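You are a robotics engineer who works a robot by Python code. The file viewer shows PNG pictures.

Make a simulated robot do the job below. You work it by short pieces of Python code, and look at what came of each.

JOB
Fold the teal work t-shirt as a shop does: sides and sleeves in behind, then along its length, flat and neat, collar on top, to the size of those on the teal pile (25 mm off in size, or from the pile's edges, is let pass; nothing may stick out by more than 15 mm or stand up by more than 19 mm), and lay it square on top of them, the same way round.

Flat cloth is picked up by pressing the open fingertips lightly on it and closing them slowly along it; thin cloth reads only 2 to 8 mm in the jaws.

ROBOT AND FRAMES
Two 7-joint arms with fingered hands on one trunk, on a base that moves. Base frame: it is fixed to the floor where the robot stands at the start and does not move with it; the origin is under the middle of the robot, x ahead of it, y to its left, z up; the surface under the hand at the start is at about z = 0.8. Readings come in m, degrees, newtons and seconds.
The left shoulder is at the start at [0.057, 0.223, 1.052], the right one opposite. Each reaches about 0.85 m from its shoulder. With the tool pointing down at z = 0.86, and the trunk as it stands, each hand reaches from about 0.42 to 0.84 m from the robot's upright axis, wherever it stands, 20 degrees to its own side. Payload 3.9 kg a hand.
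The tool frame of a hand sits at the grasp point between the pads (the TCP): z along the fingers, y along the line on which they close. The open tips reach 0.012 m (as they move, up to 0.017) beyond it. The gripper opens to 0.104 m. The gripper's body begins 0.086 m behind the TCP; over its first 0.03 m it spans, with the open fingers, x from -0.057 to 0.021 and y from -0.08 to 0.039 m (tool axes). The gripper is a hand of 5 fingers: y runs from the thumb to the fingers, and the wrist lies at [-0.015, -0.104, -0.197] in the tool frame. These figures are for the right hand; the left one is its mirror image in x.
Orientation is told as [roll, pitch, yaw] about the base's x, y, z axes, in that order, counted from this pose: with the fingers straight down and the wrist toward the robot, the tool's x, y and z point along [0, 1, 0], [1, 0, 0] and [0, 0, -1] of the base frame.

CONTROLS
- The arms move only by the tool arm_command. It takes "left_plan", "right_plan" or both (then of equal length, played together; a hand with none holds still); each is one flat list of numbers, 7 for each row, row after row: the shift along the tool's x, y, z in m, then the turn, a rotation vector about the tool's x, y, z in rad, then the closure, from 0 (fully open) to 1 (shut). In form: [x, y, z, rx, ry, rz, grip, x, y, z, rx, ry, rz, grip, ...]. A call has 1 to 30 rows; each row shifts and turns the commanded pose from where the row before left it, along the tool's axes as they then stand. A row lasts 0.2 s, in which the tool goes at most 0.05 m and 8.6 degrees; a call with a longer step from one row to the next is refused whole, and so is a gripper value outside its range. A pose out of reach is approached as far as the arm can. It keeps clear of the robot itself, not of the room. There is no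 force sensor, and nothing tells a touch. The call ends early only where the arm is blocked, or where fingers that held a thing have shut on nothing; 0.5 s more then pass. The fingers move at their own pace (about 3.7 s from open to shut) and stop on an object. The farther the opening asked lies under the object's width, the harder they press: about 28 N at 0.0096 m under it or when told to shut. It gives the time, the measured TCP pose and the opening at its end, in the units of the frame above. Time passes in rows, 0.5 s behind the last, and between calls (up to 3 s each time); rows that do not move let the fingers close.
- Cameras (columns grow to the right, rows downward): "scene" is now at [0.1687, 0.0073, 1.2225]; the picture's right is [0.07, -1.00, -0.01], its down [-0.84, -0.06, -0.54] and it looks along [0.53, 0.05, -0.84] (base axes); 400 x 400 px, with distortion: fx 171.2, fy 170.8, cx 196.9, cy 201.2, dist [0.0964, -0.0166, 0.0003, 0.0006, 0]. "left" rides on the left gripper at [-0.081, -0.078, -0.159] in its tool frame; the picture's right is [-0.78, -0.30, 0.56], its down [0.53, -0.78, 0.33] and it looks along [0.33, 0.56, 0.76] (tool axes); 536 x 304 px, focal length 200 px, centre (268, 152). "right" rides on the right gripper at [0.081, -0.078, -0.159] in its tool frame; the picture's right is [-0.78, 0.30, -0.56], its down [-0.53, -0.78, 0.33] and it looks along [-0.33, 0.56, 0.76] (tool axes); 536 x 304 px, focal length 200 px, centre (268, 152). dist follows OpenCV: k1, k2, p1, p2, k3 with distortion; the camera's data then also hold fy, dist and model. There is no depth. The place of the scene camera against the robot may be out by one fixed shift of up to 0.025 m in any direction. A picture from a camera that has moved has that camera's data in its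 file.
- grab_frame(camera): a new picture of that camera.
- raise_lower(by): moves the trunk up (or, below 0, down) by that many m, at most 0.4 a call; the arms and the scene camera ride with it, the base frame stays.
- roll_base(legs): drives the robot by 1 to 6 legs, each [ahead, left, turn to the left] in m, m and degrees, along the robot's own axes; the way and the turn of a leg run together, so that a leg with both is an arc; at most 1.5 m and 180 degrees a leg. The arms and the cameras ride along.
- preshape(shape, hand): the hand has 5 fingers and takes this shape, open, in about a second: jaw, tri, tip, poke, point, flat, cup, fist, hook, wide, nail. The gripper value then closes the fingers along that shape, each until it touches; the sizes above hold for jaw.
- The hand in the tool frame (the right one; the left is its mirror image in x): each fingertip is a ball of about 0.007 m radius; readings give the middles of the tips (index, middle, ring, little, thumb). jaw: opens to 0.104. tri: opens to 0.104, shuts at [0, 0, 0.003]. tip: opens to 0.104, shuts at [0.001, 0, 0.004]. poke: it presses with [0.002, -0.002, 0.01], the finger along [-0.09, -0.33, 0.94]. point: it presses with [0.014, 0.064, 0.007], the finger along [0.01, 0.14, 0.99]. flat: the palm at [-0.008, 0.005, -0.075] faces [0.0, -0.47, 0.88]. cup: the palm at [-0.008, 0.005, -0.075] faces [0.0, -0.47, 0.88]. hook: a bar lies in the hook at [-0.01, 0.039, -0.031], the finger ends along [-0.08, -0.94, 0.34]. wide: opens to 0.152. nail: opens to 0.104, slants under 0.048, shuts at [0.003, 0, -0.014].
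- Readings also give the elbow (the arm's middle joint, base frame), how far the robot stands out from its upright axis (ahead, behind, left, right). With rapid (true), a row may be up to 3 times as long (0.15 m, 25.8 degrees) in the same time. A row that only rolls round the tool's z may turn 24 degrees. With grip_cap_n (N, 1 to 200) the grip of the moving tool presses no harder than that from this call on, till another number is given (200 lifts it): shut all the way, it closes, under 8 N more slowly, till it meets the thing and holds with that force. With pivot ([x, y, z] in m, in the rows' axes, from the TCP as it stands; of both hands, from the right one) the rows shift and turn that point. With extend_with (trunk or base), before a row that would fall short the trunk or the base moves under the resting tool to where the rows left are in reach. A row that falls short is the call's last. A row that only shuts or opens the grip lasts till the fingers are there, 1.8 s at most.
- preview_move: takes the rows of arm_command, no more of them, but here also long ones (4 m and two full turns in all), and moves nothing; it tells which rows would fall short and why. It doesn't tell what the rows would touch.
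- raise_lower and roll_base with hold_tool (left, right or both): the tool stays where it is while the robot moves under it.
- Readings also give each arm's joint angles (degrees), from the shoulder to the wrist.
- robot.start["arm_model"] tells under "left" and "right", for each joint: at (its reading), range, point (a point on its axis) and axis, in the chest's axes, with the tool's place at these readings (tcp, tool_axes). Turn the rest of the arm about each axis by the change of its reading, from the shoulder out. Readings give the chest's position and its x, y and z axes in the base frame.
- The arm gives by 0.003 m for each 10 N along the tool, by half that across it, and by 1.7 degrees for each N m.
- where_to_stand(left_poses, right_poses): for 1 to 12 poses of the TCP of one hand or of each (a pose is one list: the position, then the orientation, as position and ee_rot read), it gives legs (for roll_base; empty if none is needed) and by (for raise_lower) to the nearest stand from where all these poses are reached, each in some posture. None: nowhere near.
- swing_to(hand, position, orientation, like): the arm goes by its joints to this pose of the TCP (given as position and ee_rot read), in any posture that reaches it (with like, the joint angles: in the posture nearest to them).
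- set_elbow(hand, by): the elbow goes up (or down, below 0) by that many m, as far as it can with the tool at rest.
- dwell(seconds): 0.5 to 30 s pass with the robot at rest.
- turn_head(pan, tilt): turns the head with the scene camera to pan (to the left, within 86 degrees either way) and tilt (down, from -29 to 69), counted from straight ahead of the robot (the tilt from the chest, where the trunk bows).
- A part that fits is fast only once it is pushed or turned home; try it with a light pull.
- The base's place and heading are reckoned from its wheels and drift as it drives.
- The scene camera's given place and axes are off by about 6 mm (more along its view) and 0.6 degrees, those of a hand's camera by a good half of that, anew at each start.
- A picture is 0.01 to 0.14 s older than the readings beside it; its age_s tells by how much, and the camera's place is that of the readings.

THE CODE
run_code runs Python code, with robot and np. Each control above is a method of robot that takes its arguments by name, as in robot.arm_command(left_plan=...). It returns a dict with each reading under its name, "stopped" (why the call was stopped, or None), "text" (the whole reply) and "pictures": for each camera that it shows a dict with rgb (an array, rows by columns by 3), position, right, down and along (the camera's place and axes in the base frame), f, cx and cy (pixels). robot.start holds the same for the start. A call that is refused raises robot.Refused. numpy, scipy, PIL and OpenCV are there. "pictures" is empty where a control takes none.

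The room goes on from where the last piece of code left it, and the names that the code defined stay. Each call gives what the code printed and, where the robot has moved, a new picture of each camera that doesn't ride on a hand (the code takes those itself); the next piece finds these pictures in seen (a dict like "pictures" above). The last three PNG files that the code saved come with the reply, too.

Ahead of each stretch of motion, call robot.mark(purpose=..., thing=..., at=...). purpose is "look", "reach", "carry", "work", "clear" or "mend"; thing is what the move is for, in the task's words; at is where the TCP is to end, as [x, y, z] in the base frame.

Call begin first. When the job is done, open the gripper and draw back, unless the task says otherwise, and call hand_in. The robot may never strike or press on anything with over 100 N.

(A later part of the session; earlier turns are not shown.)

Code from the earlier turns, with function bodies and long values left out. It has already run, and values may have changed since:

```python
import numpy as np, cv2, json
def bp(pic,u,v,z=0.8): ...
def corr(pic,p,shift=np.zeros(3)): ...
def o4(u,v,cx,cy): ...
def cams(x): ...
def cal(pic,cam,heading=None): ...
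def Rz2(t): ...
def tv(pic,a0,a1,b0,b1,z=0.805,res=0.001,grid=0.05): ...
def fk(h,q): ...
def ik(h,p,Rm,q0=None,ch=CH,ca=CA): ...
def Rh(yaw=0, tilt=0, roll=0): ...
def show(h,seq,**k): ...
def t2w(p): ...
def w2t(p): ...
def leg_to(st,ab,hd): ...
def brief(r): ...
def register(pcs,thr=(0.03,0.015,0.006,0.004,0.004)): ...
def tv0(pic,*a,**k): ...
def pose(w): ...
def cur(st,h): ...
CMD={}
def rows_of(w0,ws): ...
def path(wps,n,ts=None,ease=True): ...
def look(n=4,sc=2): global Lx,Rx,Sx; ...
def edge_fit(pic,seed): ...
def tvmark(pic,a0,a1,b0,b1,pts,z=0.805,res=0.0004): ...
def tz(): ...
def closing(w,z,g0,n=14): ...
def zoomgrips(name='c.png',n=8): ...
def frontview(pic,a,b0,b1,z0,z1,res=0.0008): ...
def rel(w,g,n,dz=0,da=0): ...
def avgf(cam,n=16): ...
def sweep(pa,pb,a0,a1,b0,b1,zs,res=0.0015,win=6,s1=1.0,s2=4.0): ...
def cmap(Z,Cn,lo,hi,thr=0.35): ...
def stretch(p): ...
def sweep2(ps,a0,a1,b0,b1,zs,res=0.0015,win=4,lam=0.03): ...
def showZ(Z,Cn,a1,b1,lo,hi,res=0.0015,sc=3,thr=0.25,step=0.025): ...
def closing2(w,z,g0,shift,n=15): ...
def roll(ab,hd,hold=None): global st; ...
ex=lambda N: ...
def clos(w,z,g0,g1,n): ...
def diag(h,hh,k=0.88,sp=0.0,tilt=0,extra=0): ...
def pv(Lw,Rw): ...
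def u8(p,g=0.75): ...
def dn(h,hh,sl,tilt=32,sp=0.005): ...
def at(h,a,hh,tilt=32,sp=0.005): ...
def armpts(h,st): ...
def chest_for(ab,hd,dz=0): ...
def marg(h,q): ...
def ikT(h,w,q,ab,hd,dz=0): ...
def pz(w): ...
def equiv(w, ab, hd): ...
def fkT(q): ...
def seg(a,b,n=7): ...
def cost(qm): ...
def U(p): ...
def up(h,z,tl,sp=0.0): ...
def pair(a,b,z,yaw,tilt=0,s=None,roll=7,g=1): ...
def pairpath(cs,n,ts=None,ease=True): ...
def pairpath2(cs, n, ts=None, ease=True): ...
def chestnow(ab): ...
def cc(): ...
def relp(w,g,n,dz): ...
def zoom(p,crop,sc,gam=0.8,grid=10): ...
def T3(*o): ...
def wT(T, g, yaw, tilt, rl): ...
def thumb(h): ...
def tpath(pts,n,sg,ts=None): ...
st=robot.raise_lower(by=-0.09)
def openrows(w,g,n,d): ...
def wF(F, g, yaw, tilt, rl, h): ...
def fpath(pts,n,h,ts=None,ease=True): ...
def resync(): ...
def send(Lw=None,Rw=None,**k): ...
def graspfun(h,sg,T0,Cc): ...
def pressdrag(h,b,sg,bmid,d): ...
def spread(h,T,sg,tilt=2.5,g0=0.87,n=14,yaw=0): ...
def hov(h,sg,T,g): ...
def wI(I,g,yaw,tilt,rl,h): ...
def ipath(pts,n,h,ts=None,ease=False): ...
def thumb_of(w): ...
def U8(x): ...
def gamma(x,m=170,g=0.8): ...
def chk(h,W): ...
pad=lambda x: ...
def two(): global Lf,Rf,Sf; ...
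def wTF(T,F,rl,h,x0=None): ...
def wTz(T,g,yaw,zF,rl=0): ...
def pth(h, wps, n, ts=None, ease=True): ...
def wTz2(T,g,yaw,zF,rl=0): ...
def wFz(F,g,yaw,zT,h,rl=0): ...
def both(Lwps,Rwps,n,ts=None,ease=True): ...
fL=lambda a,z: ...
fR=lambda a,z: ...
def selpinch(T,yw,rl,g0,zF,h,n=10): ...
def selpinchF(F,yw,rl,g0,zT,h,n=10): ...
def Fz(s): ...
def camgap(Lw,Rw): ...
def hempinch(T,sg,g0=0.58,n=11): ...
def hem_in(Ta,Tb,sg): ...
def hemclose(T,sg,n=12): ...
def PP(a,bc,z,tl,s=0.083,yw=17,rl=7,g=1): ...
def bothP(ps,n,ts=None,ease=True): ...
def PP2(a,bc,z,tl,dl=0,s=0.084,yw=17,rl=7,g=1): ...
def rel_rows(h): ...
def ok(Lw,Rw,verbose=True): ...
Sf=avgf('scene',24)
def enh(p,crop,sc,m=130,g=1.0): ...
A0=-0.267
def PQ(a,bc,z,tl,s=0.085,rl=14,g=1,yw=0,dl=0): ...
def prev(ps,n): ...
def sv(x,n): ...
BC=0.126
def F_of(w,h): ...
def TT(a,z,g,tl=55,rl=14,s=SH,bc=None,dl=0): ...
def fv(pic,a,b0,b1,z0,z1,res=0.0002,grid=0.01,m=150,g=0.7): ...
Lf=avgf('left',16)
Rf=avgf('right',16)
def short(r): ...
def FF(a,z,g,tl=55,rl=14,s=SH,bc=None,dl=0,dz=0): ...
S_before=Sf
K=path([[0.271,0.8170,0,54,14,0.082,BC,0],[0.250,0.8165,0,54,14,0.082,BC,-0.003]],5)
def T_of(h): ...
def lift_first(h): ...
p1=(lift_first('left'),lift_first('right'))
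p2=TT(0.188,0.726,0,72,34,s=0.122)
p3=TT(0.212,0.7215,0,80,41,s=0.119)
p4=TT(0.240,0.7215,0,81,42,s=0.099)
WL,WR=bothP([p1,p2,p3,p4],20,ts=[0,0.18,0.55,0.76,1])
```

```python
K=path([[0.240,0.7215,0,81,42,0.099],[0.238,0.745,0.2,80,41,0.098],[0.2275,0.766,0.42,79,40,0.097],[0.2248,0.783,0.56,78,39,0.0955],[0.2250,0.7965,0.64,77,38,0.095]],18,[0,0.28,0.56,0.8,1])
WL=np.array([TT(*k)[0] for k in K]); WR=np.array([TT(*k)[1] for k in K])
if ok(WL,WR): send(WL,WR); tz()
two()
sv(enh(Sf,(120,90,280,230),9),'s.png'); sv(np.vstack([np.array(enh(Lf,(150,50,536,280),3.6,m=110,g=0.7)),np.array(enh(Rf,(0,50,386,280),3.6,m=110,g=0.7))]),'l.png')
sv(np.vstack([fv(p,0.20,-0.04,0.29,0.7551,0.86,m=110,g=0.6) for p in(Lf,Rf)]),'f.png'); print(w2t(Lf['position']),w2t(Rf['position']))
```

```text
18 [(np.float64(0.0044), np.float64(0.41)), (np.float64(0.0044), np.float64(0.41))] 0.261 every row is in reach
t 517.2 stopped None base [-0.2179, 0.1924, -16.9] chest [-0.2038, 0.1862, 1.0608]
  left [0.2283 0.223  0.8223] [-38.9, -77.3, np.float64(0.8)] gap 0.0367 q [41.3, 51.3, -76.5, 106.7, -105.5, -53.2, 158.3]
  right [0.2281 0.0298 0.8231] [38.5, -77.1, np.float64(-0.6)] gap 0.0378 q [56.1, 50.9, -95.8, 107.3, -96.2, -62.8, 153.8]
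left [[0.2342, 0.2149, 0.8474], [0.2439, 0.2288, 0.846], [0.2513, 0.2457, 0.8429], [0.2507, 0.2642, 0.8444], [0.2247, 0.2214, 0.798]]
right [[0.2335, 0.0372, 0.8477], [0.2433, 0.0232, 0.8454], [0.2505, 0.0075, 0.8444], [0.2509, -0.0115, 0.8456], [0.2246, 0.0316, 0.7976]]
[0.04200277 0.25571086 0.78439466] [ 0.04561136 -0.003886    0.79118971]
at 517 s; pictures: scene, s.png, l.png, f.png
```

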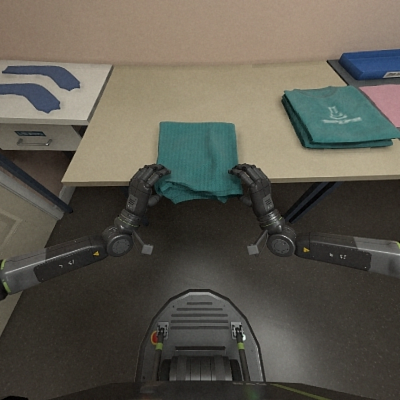

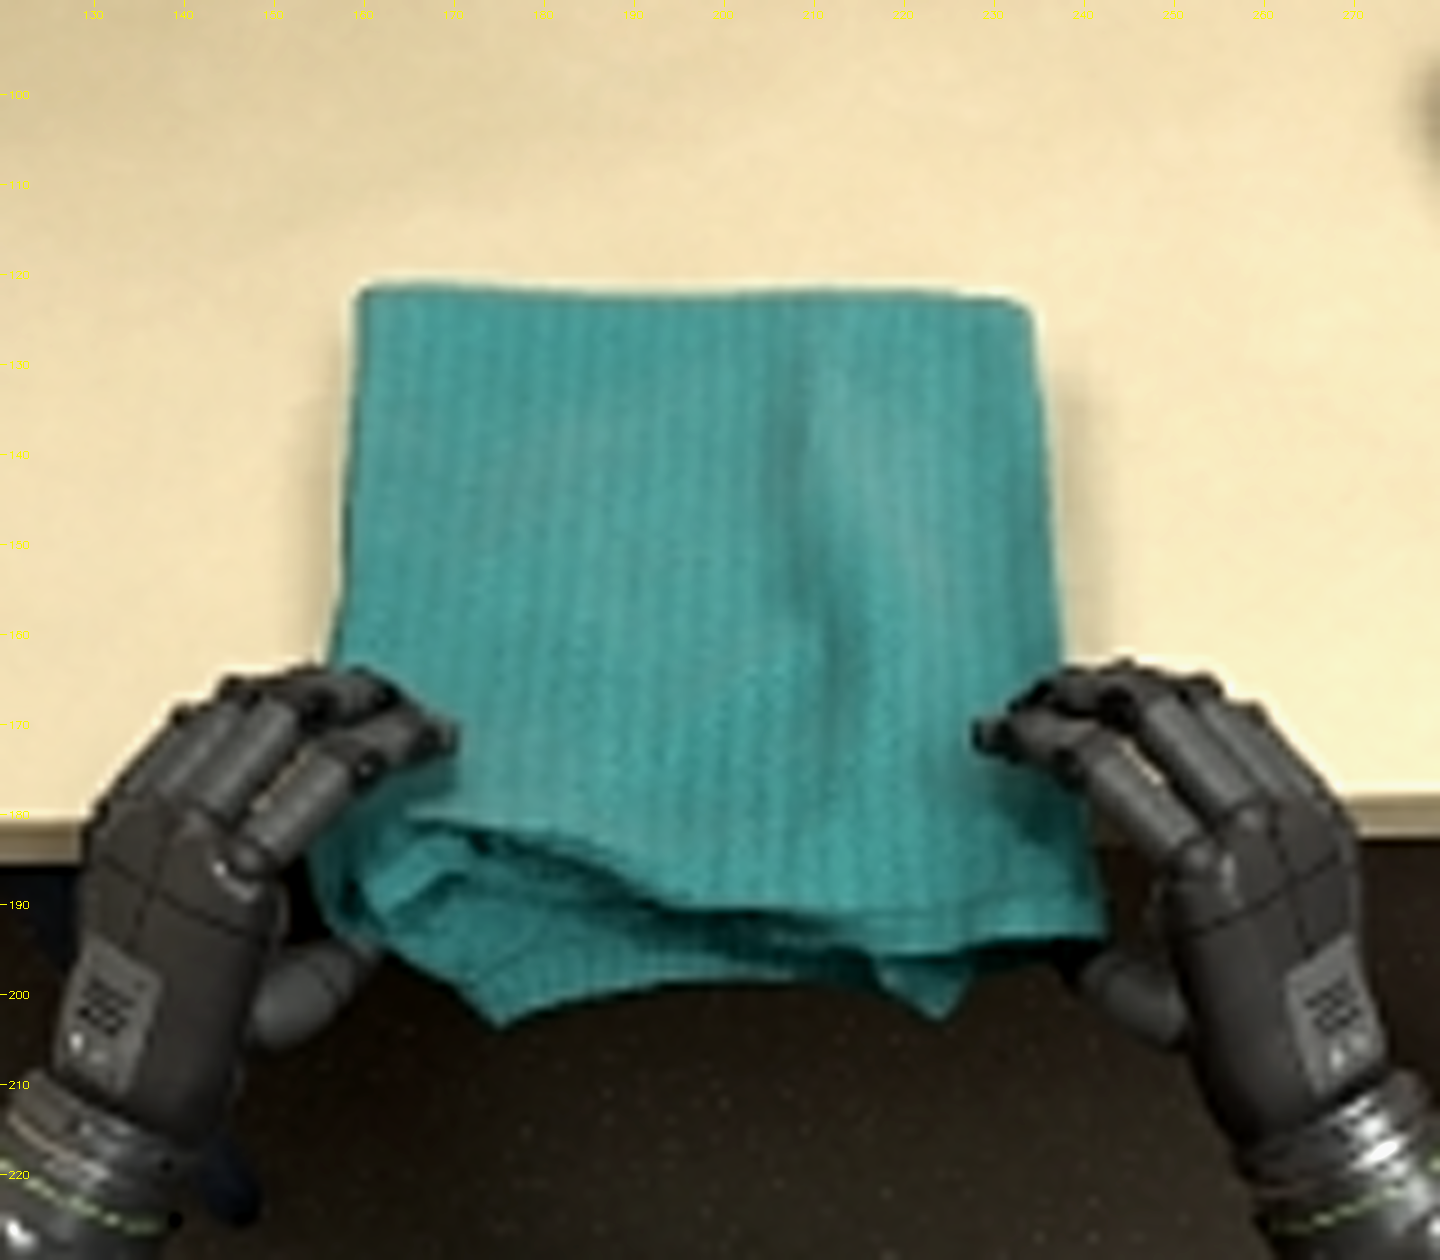

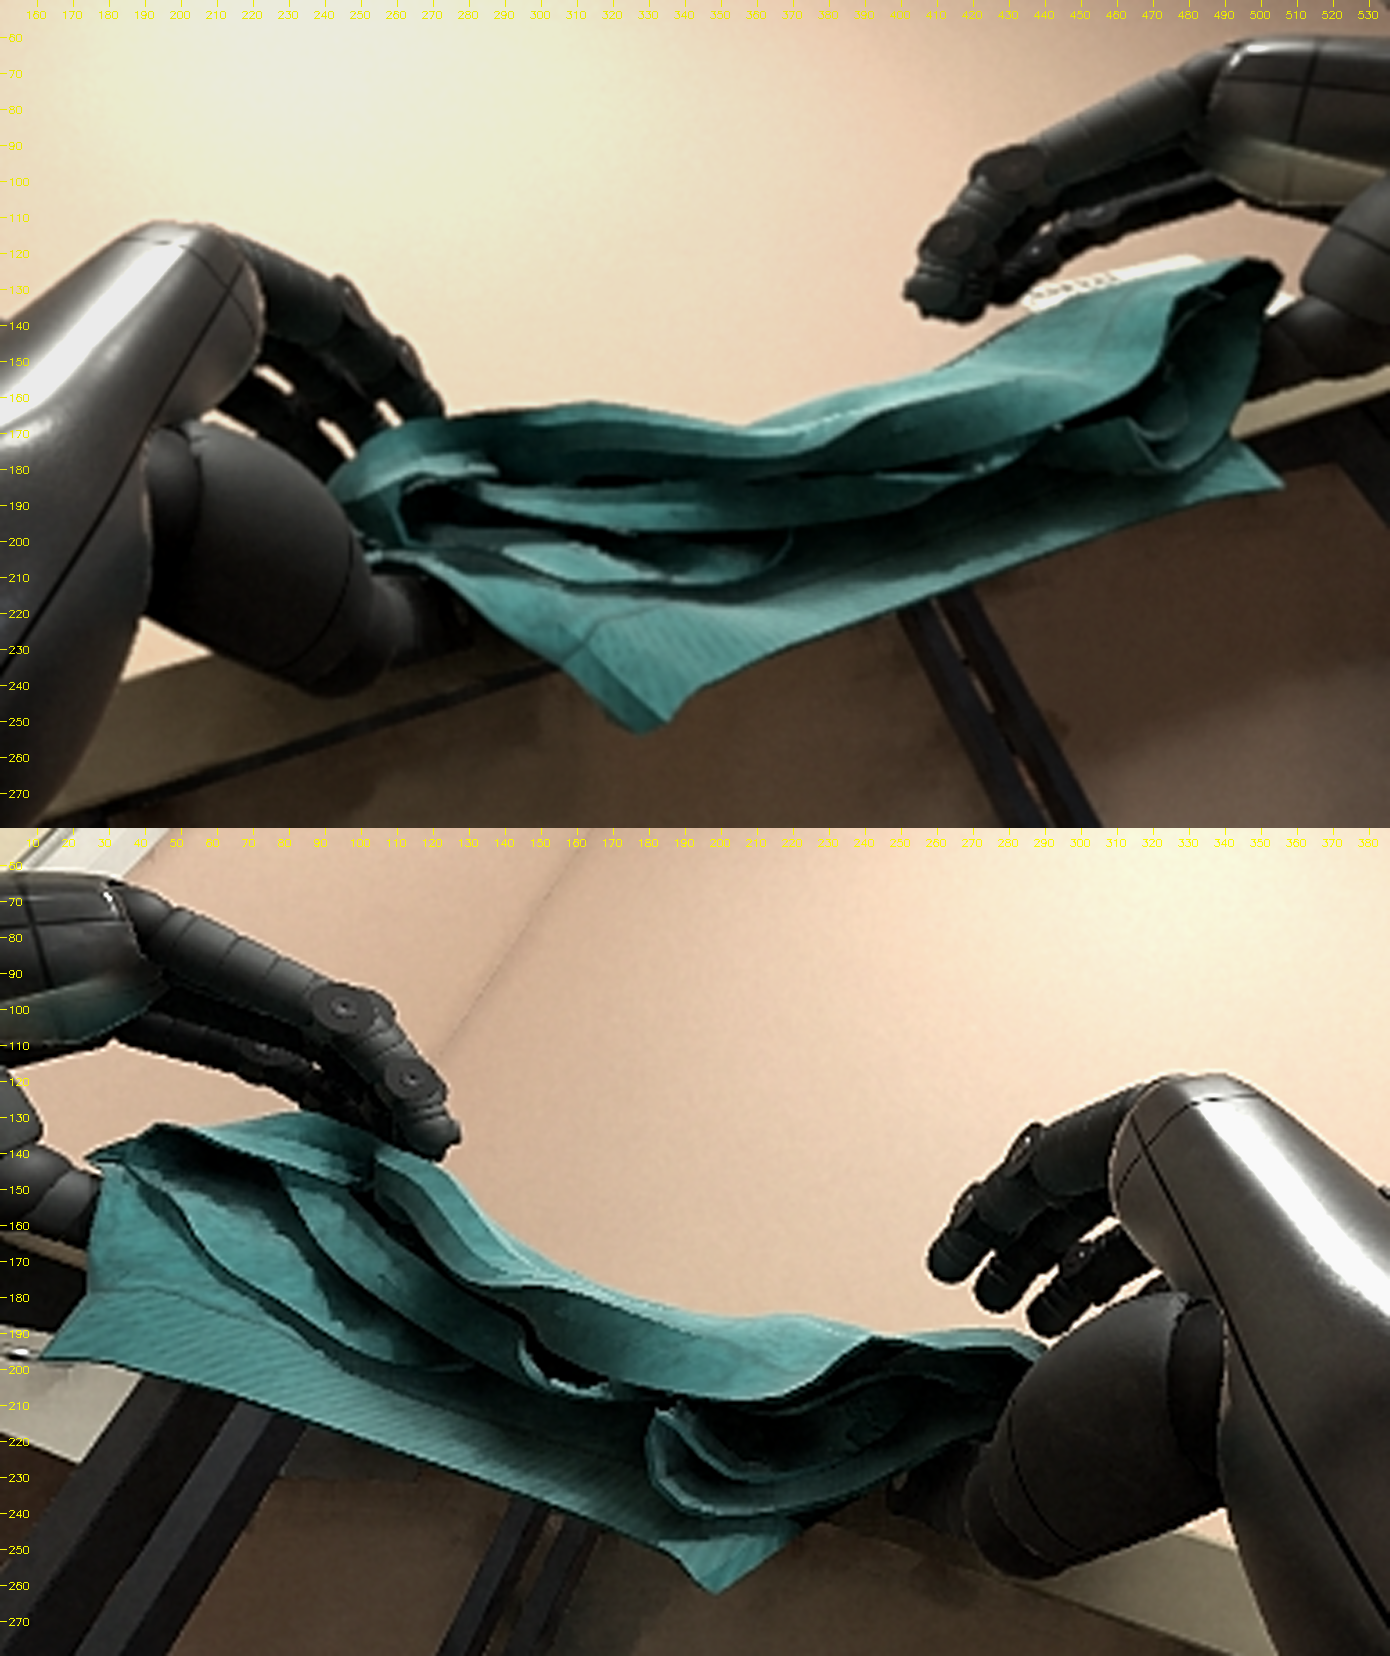

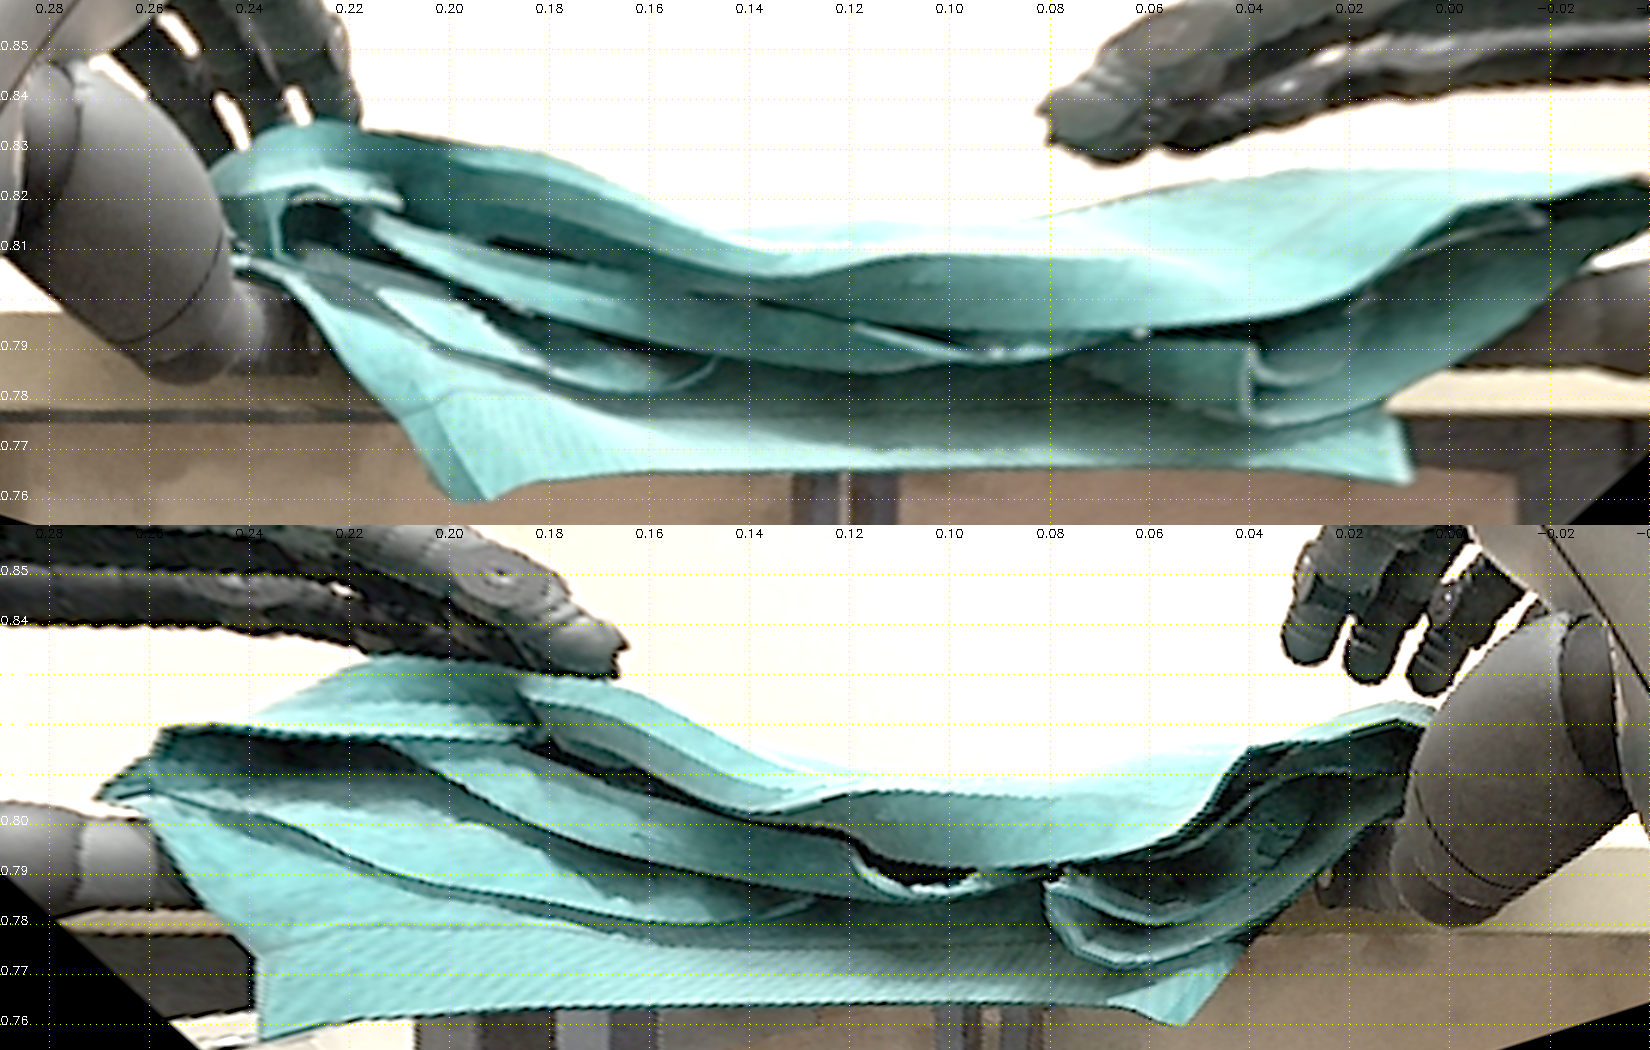

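```python
K=path([[0.2250,0.7965,0.64,77,38,0.095],[0.2255,0.804,1,77,37,0.095]],10,ease=False); K=np.vstack([K,K[-1:],K[-1:],K[-1:]])
WL=np.array([TT(*k)[0] for k in K]); WR=np.array([TT(*k)[1] for k in K])
if ok(WL,WR): send(WL,WR); tz()
two()
sv(enh(Sf,(120,90,280,230),9),'s.png'); sv(np.vstack([np.array(enh(Lf,(150,50,536,280),3.6,m=110,g=0.7)),np.array(enh(Rf,(0,50,386,280),3.6,m=110,g=0.7))]),'l.png')
```

```text
13 [(np.float64(0.0011), np.float64(0.1)), (np.float64(0.0011), np.float64(0.1))] 0.255 every row is in reach
t 520.4 stopped None base [-0.2179, 0.1924, -16.9] chest [-0.2039, 0.1862, 1.0608]
  left [0.2248 0.2232 0.8125] [-36.6, -77.3, np.float64(-0.5)] gap 0.0088 q [40.1, 50.7, -76.7, 106.0, -105.8, -54.2, 157.0]
  right [0.2242 0.03   0.8123] [36.2, -77.1, np.float64(0.7)] gap 0.0084 q [54.6, 50.2, -95.9, 106.5, -96.5, -63.9, 152.5]
left [[0.2296, 0.2187, 0.8249], [0.2363, 0.231, 0.8219], [0.2435, 0.2442, 0.8185], [0.2428, 0.2641, 0.8178], [0.2226, 0.2222, 0.8078]]
right [[0.224, 0.0401, 0.8254], [0.2362, 0.0241, 0.8211], [0.2439, 0.0085, 0.8171], [0.2425, -0.0112, 0.8176], [0.2206, 0.0329, 0.8076]]
at 522 s; pictures: scene, s.png, l.png
```

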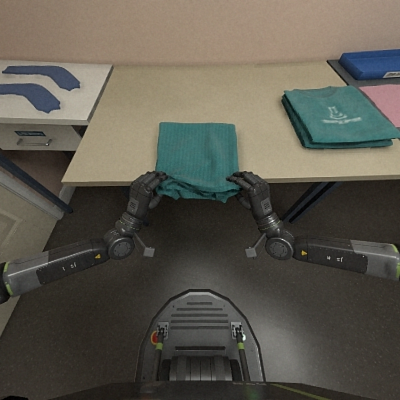

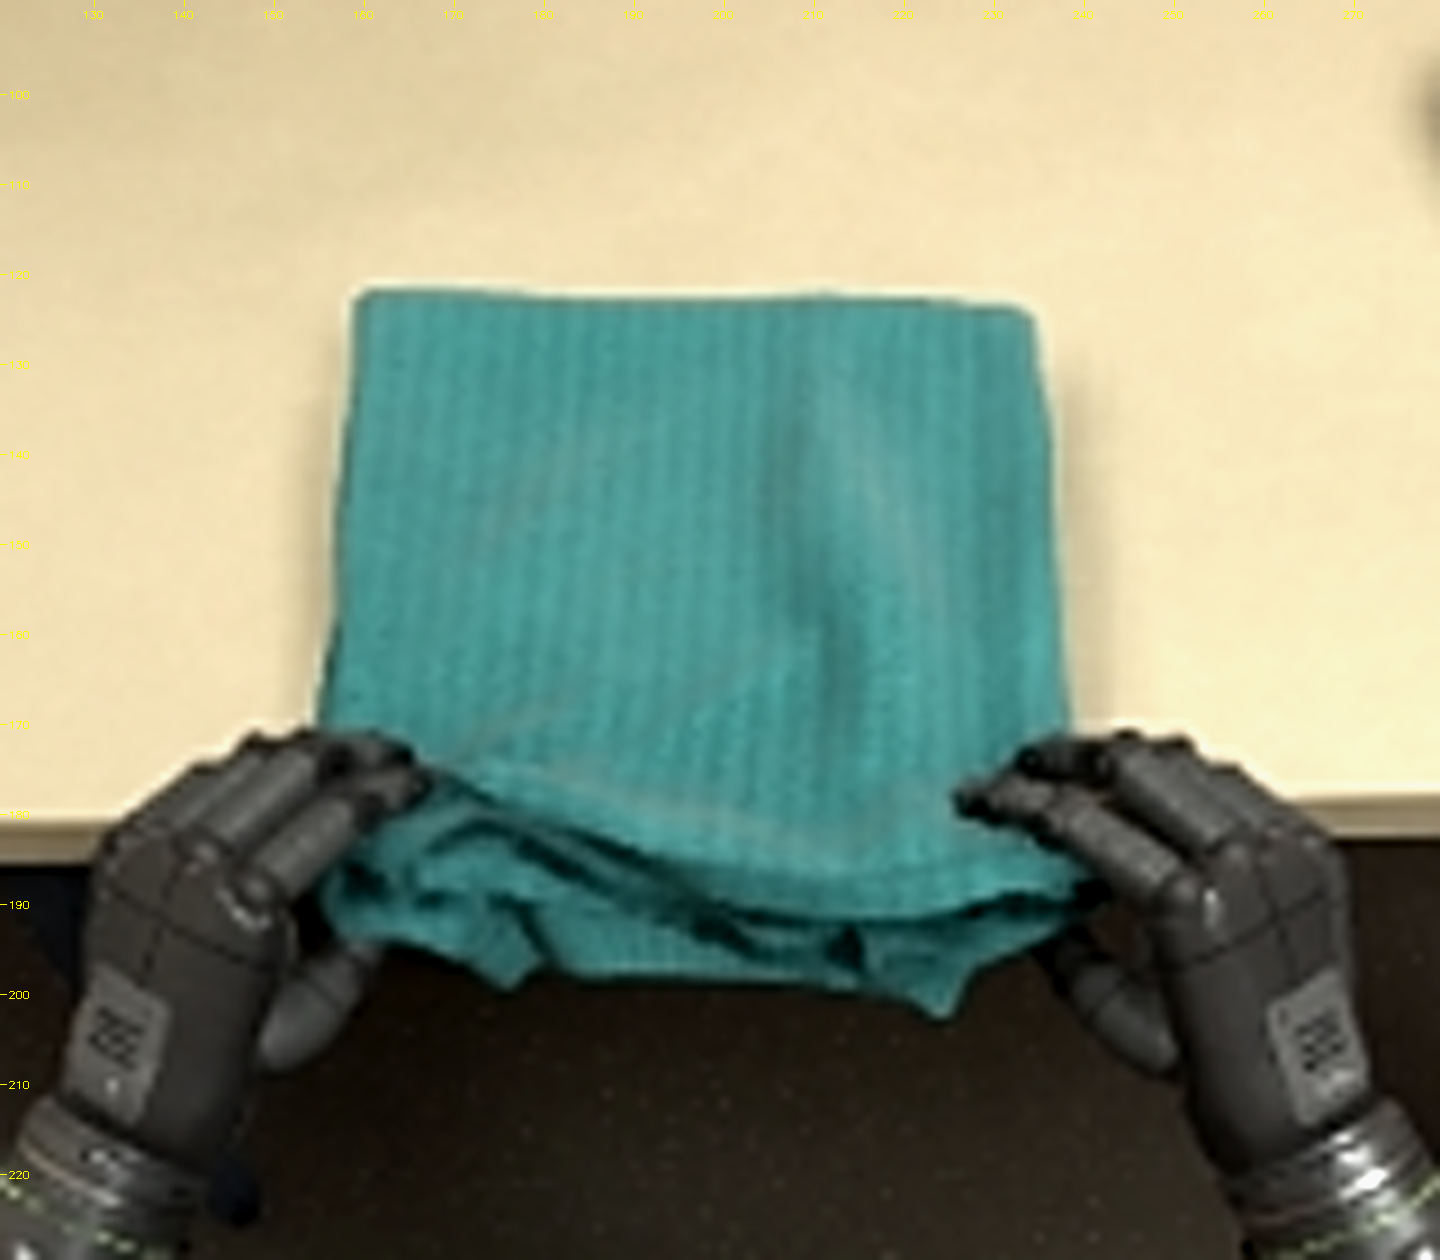

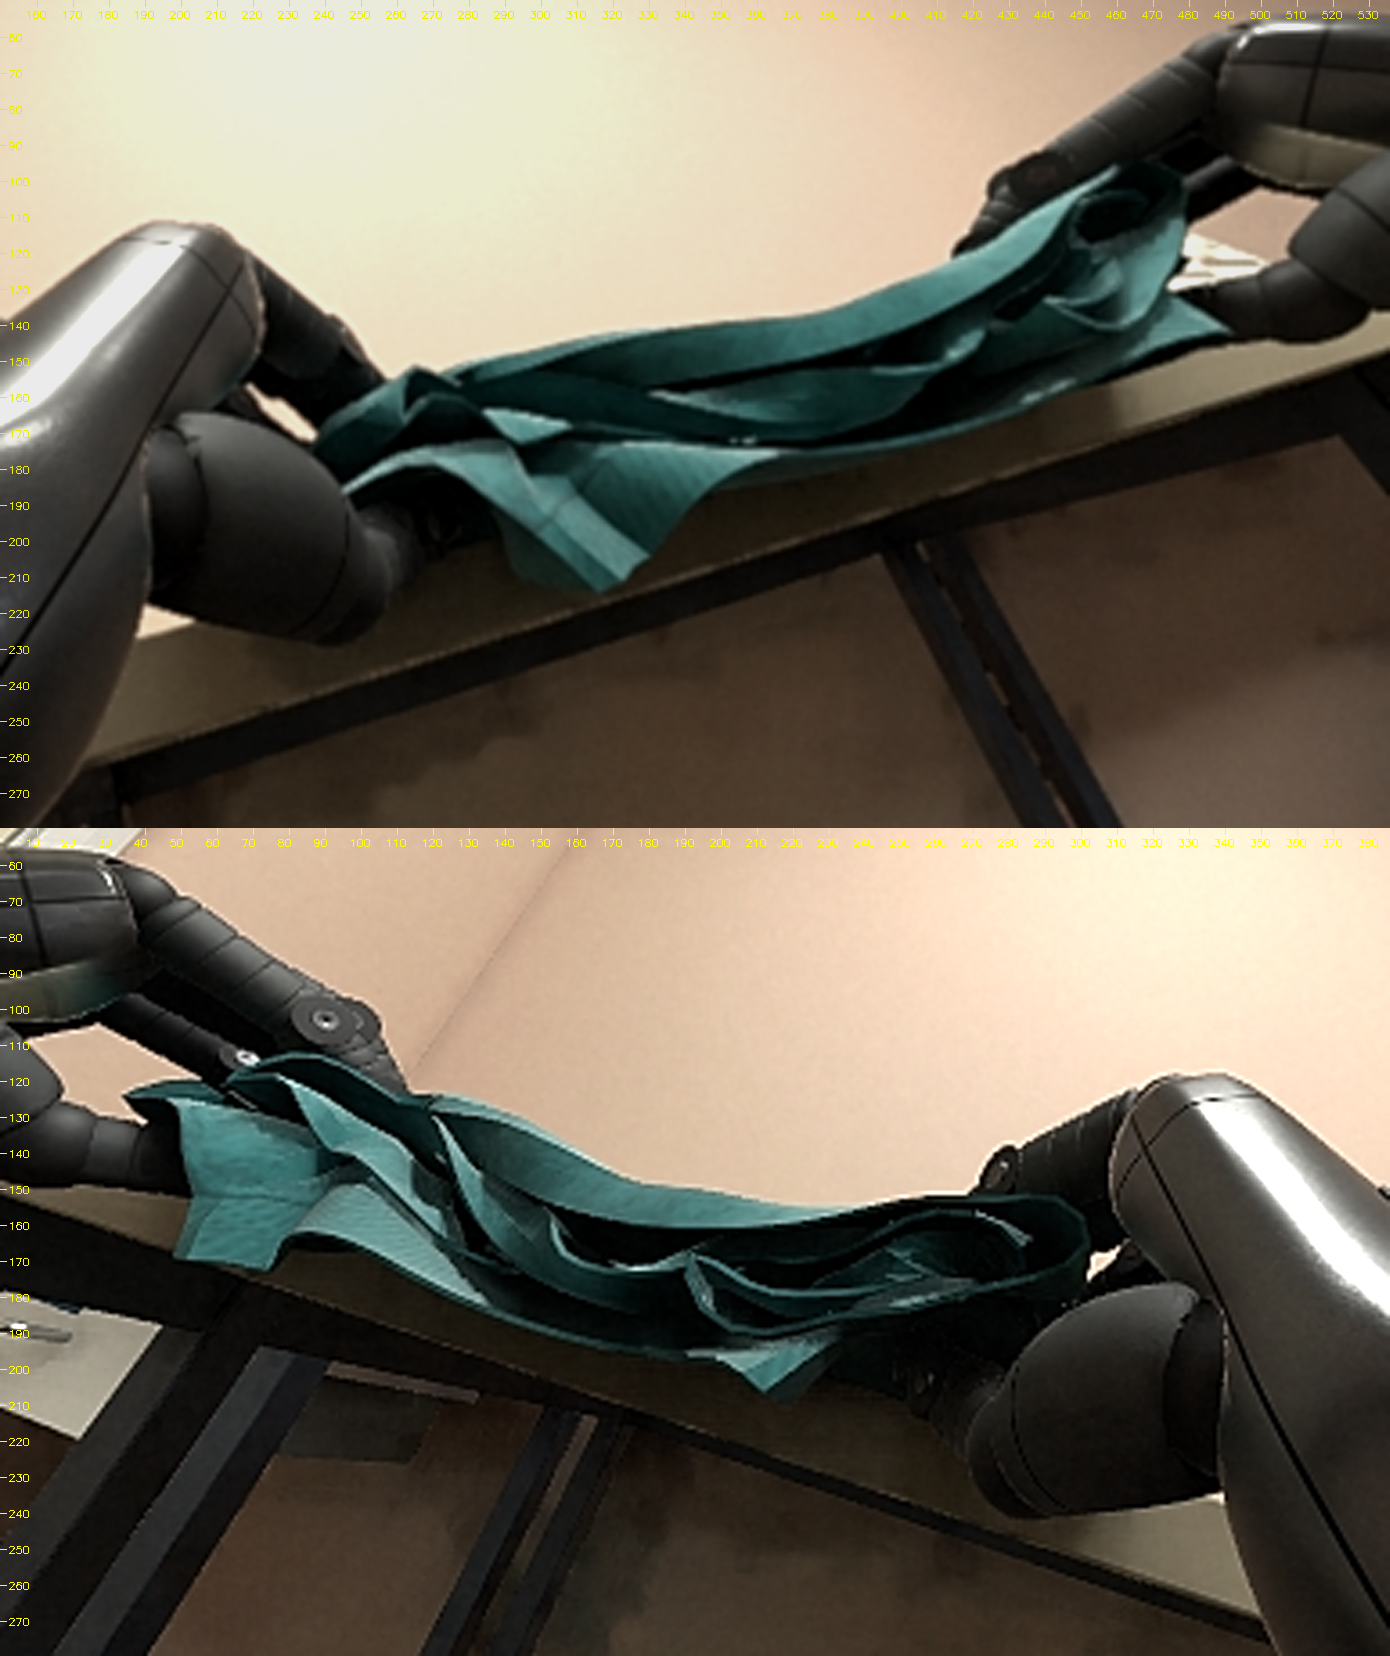

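```python
print('feet',[w2t(bp(Sf,u,v,0.0)).round(3) for u,v in((283,222),(292,222),(146,225))])
print('base front',w2t(bp(Sf,200,290,0.25)).round(3), 'base', w2t(np.array(st['robot x, y, heading'][:2]+[0])))
sv(tv(Sf,0.30,0.80,-0.62,-0.17,z=0.835,res=0.0005,grid=0.025),'s.png')
s_=0.0965; RL=37
LIFT=[PQ(0.236,BC,0.852,66,s=s_,rl=RL),PQ(0.27,BC,0.93,45,s=s_,rl=RL),PQ(0.315,BC,1.02,22,s=s_,rl=RL),PQ(0.35,BC,1.09,8,s=s_,rl=RL),PQ(0.355,BC,1.15,0,s=s_,rl=RL)]
for r0,t0,t1 in((0.32,-35,-60),(0.35,-35,-55),(0.38,-35,-50),(0.38,-25,-45),(0.41,-25,-40)):
    r=prev(LIFT+[PQ(A0+r0+0.05,BC,1.15,t0/2,s=s_,rl=RL),PQ(A0+r0,BC,1.12,t0,s=s_,rl=RL),PQ(A0+r0+0.12,BC,1.02,(t0+t1)/2,s=s_,rl=RL),PQ(A0+r0+0.27,BC,0.872,t1,s=s_,rl=RL)],27)
    print(r0,t0,t1,r[0],short(r[1]))
```

```text
feet [array([ 0.477, -0.533,  0.   ]), array([ 0.478, -0.599,  0.   ]), array([0.45 , 0.522, 0.   ])]
base front [-0.014  0.115  0.25 ] base [-0.26649997  0.12359052  0.        ]
0.32 -35 -60 0.255 ok
0.35 -35 -55 0.255 ok
0.38 -35 -50 0.255 left hand would fall short: row 27 (row 27: joint 4 at its end (1 is at the shoulder); short by 0.011 m and 0. | right hand would fall short: row 27 (row 27: the arm is stretched; short by 0.01 m and 0.0 degrees; the last p
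0.38 -25 -45 0.255 ok
0.41 -25 -40 0.255 left hand would fall short: row 27 (row 27: the arm is stretched; short by 0.01 m and 0.0 degrees; the last po | right hand would fall short: row 27 (row 27: the arm is stretched; short by 0.009 m and 0.0 degrees; the last
at 526 s; pictures: scene, s.png
```

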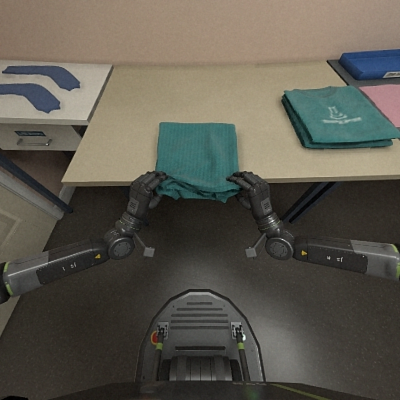

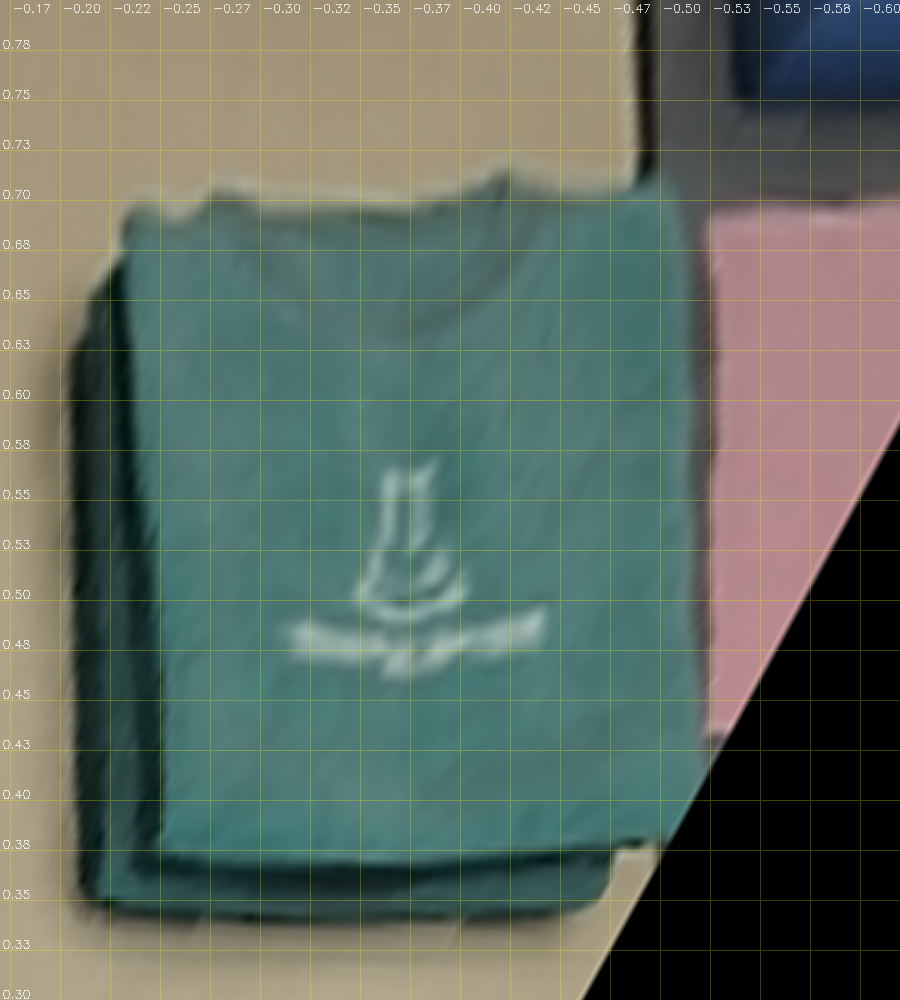

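```python
bc_=(CMD['left'][1]+CMD['right'][1])/2; s_=(CMD['left'][1]-CMD['right'][1])/2; print(bc_,s_)
WL,WR=bothP([PQ(0.238,bc_,0.852,66,s=s_,rl=RL),PQ(0.278,bc_,0.93,45,s=s_,rl=RL)],12,ts=[0,0.38,1])
if ok(WL,WR):
    robot.mark(purpose='carry',thing='teal work t-shirt (folded) to the teal pile',at=t2w([0.65,-0.485,0.872]).tolist())
    send(WL,WR)
two()
sv(enh(Sf,(120,70,280,210),9),'s.png'); sv(np.vstack([np.array(enh(Lf,(100,30,536,304),3.2,m=110,g=0.7)),np.array(enh(Rf,(0,30,436,304),3.2,m=110,g=0.7))]),'l.png')
```

```text
0.126 0.09650453755788013
12 [(np.float64(0.0147), np.float64(3.57)), (np.float64(0.0147), np.float64(3.57))] 0.255 every row is in reach
t 531.8 stopped None base [-0.2179, 0.1924, -16.9] chest [-0.2033, 0.186, 1.0608]
  left [0.2769 0.2233 0.93  ] [-37.1, -45.1, np.float64(0.4)] gap 0.0061 q [69.1, 59.4, -74.3, 125.9, -15.9, -35.8, 113.2]
  right [0.2764 0.0296 0.9299] [37.2, -45.1, np.float64(0.2)] gap 0.0055 q [83.6, 59.2, -91.3, 125.9, -22.1, -39.2, 125.0]
at 532 s; pictures: scene, s.png, l.png
```

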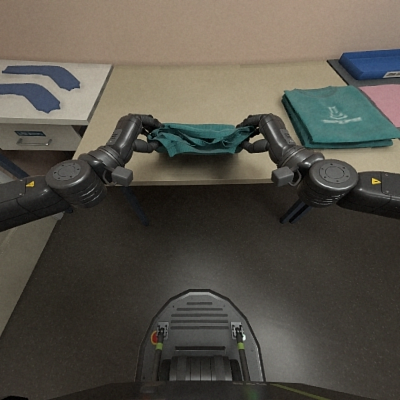

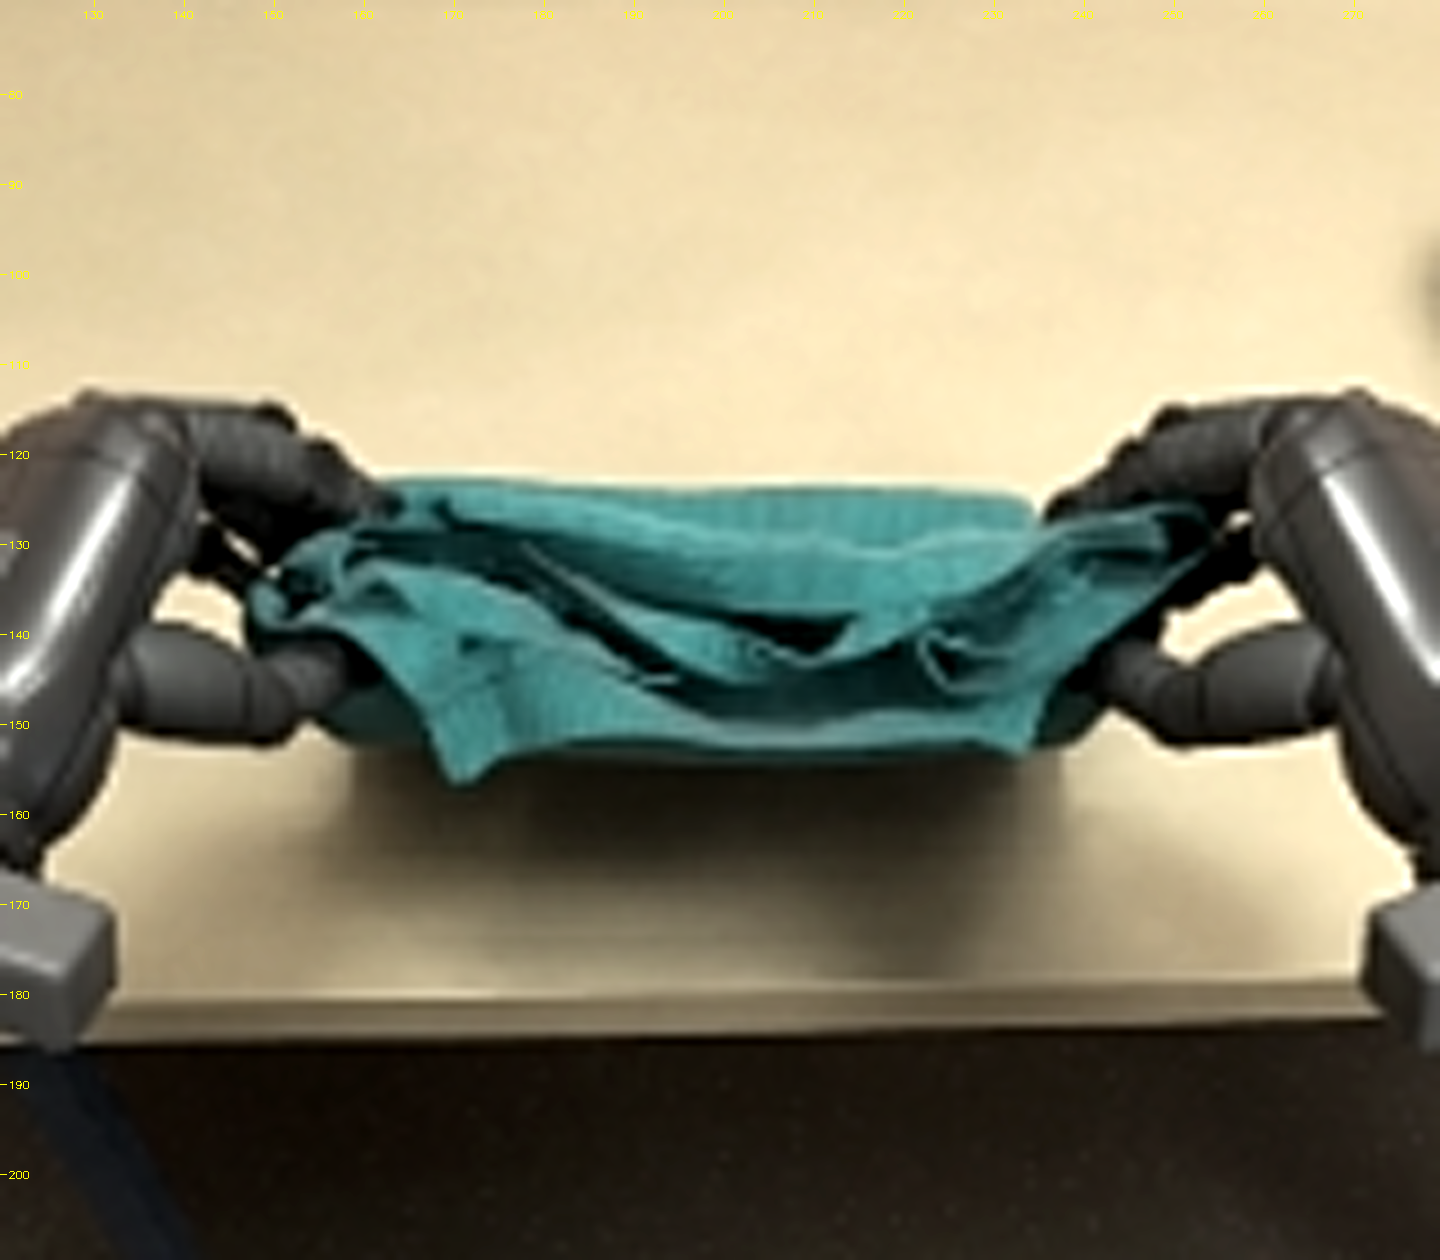

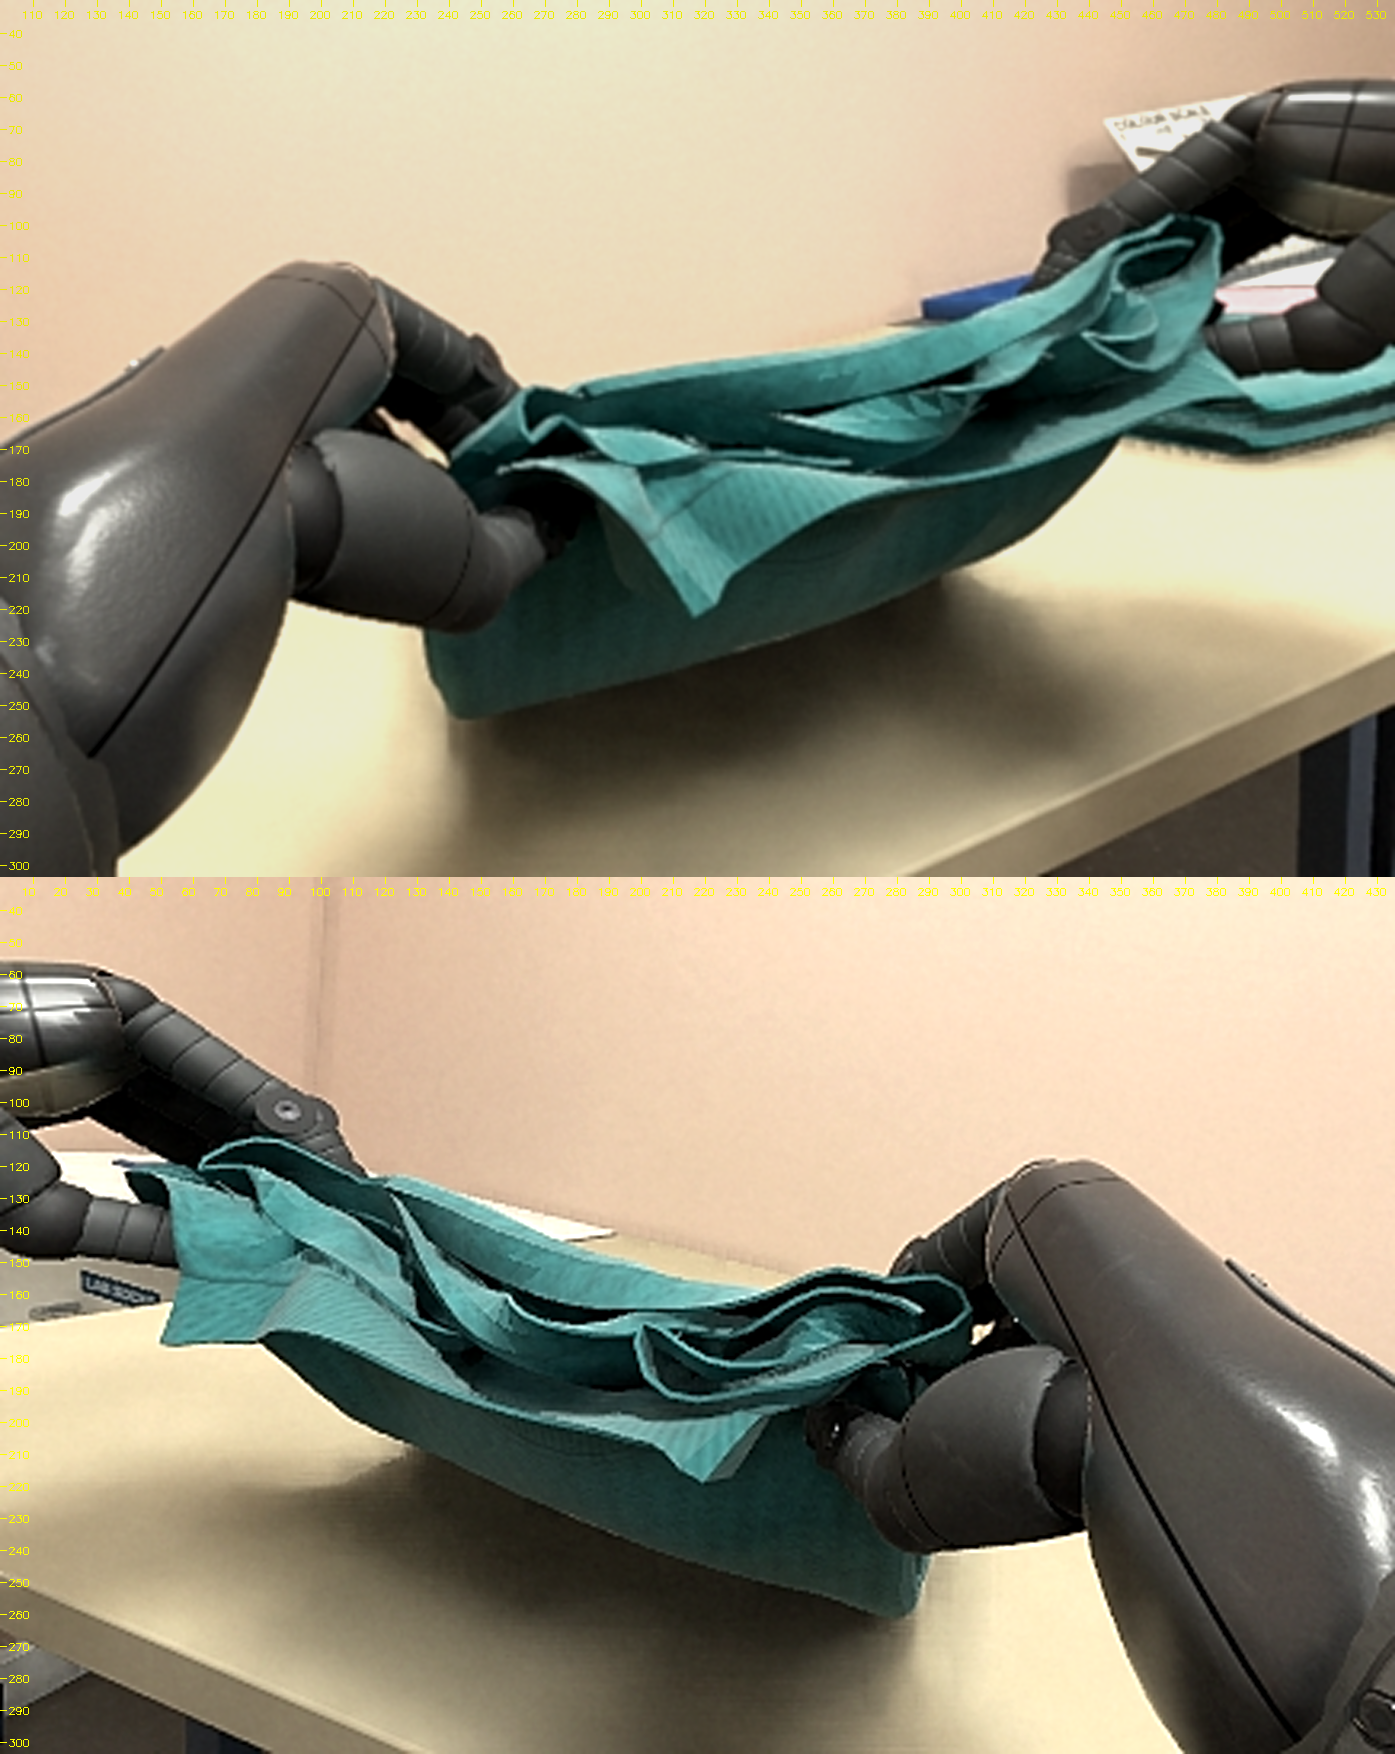

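```python
WL,WR=bothP([PQ(0.33,bc_,1.01,24,s=s_,rl=RL),PQ(0.378,bc_,1.07,10,s=s_,rl=RL),PQ(0.388,bc_,1.10,4,s=s_,rl=RL),PQ(0.375,bc_,1.148,-2,s=s_,rl=RL)],22,ts=[0,0.32,0.6,0.76,1])
if ok(WL,WR): send(WL,WR)
two()
sv(enh(Sf,(110,0,290,190),7),'s.png'); sv(np.vstack([np.array(enh(Lf,(100,30,536,304),3.2,m=110,g=0.7)),np.array(enh(Rf,(0,30,436,304),3.2,m=110,g=0.7))]),'l.png')
```

```text
22 [(np.float64(0.0176), np.float64(3.24)), (np.float64(0.0176), np.float64(3.24))] 0.255 every row is in reach
t 537.6 stopped None base [-0.2179, 0.1924, -16.9] chest [-0.2018, 0.1856, 1.0605]
  left [0.3734 0.2232 1.1481] [-37.1, 1.7, np.float64(-0.0)] gap 0.0055 q [124.1, 33.7, -85.8, 68.8, 104.5, -64.7, 51.8]
  right [0.3742 0.0303 1.1483] [37.2, 1.9, np.float64(0.1)] gap 0.004 q [132.7, 32.4, -101.8, 68.7, 116.5, -57.1, 49.9]
at 538 s; pictures: scene, s.png, l.png
```

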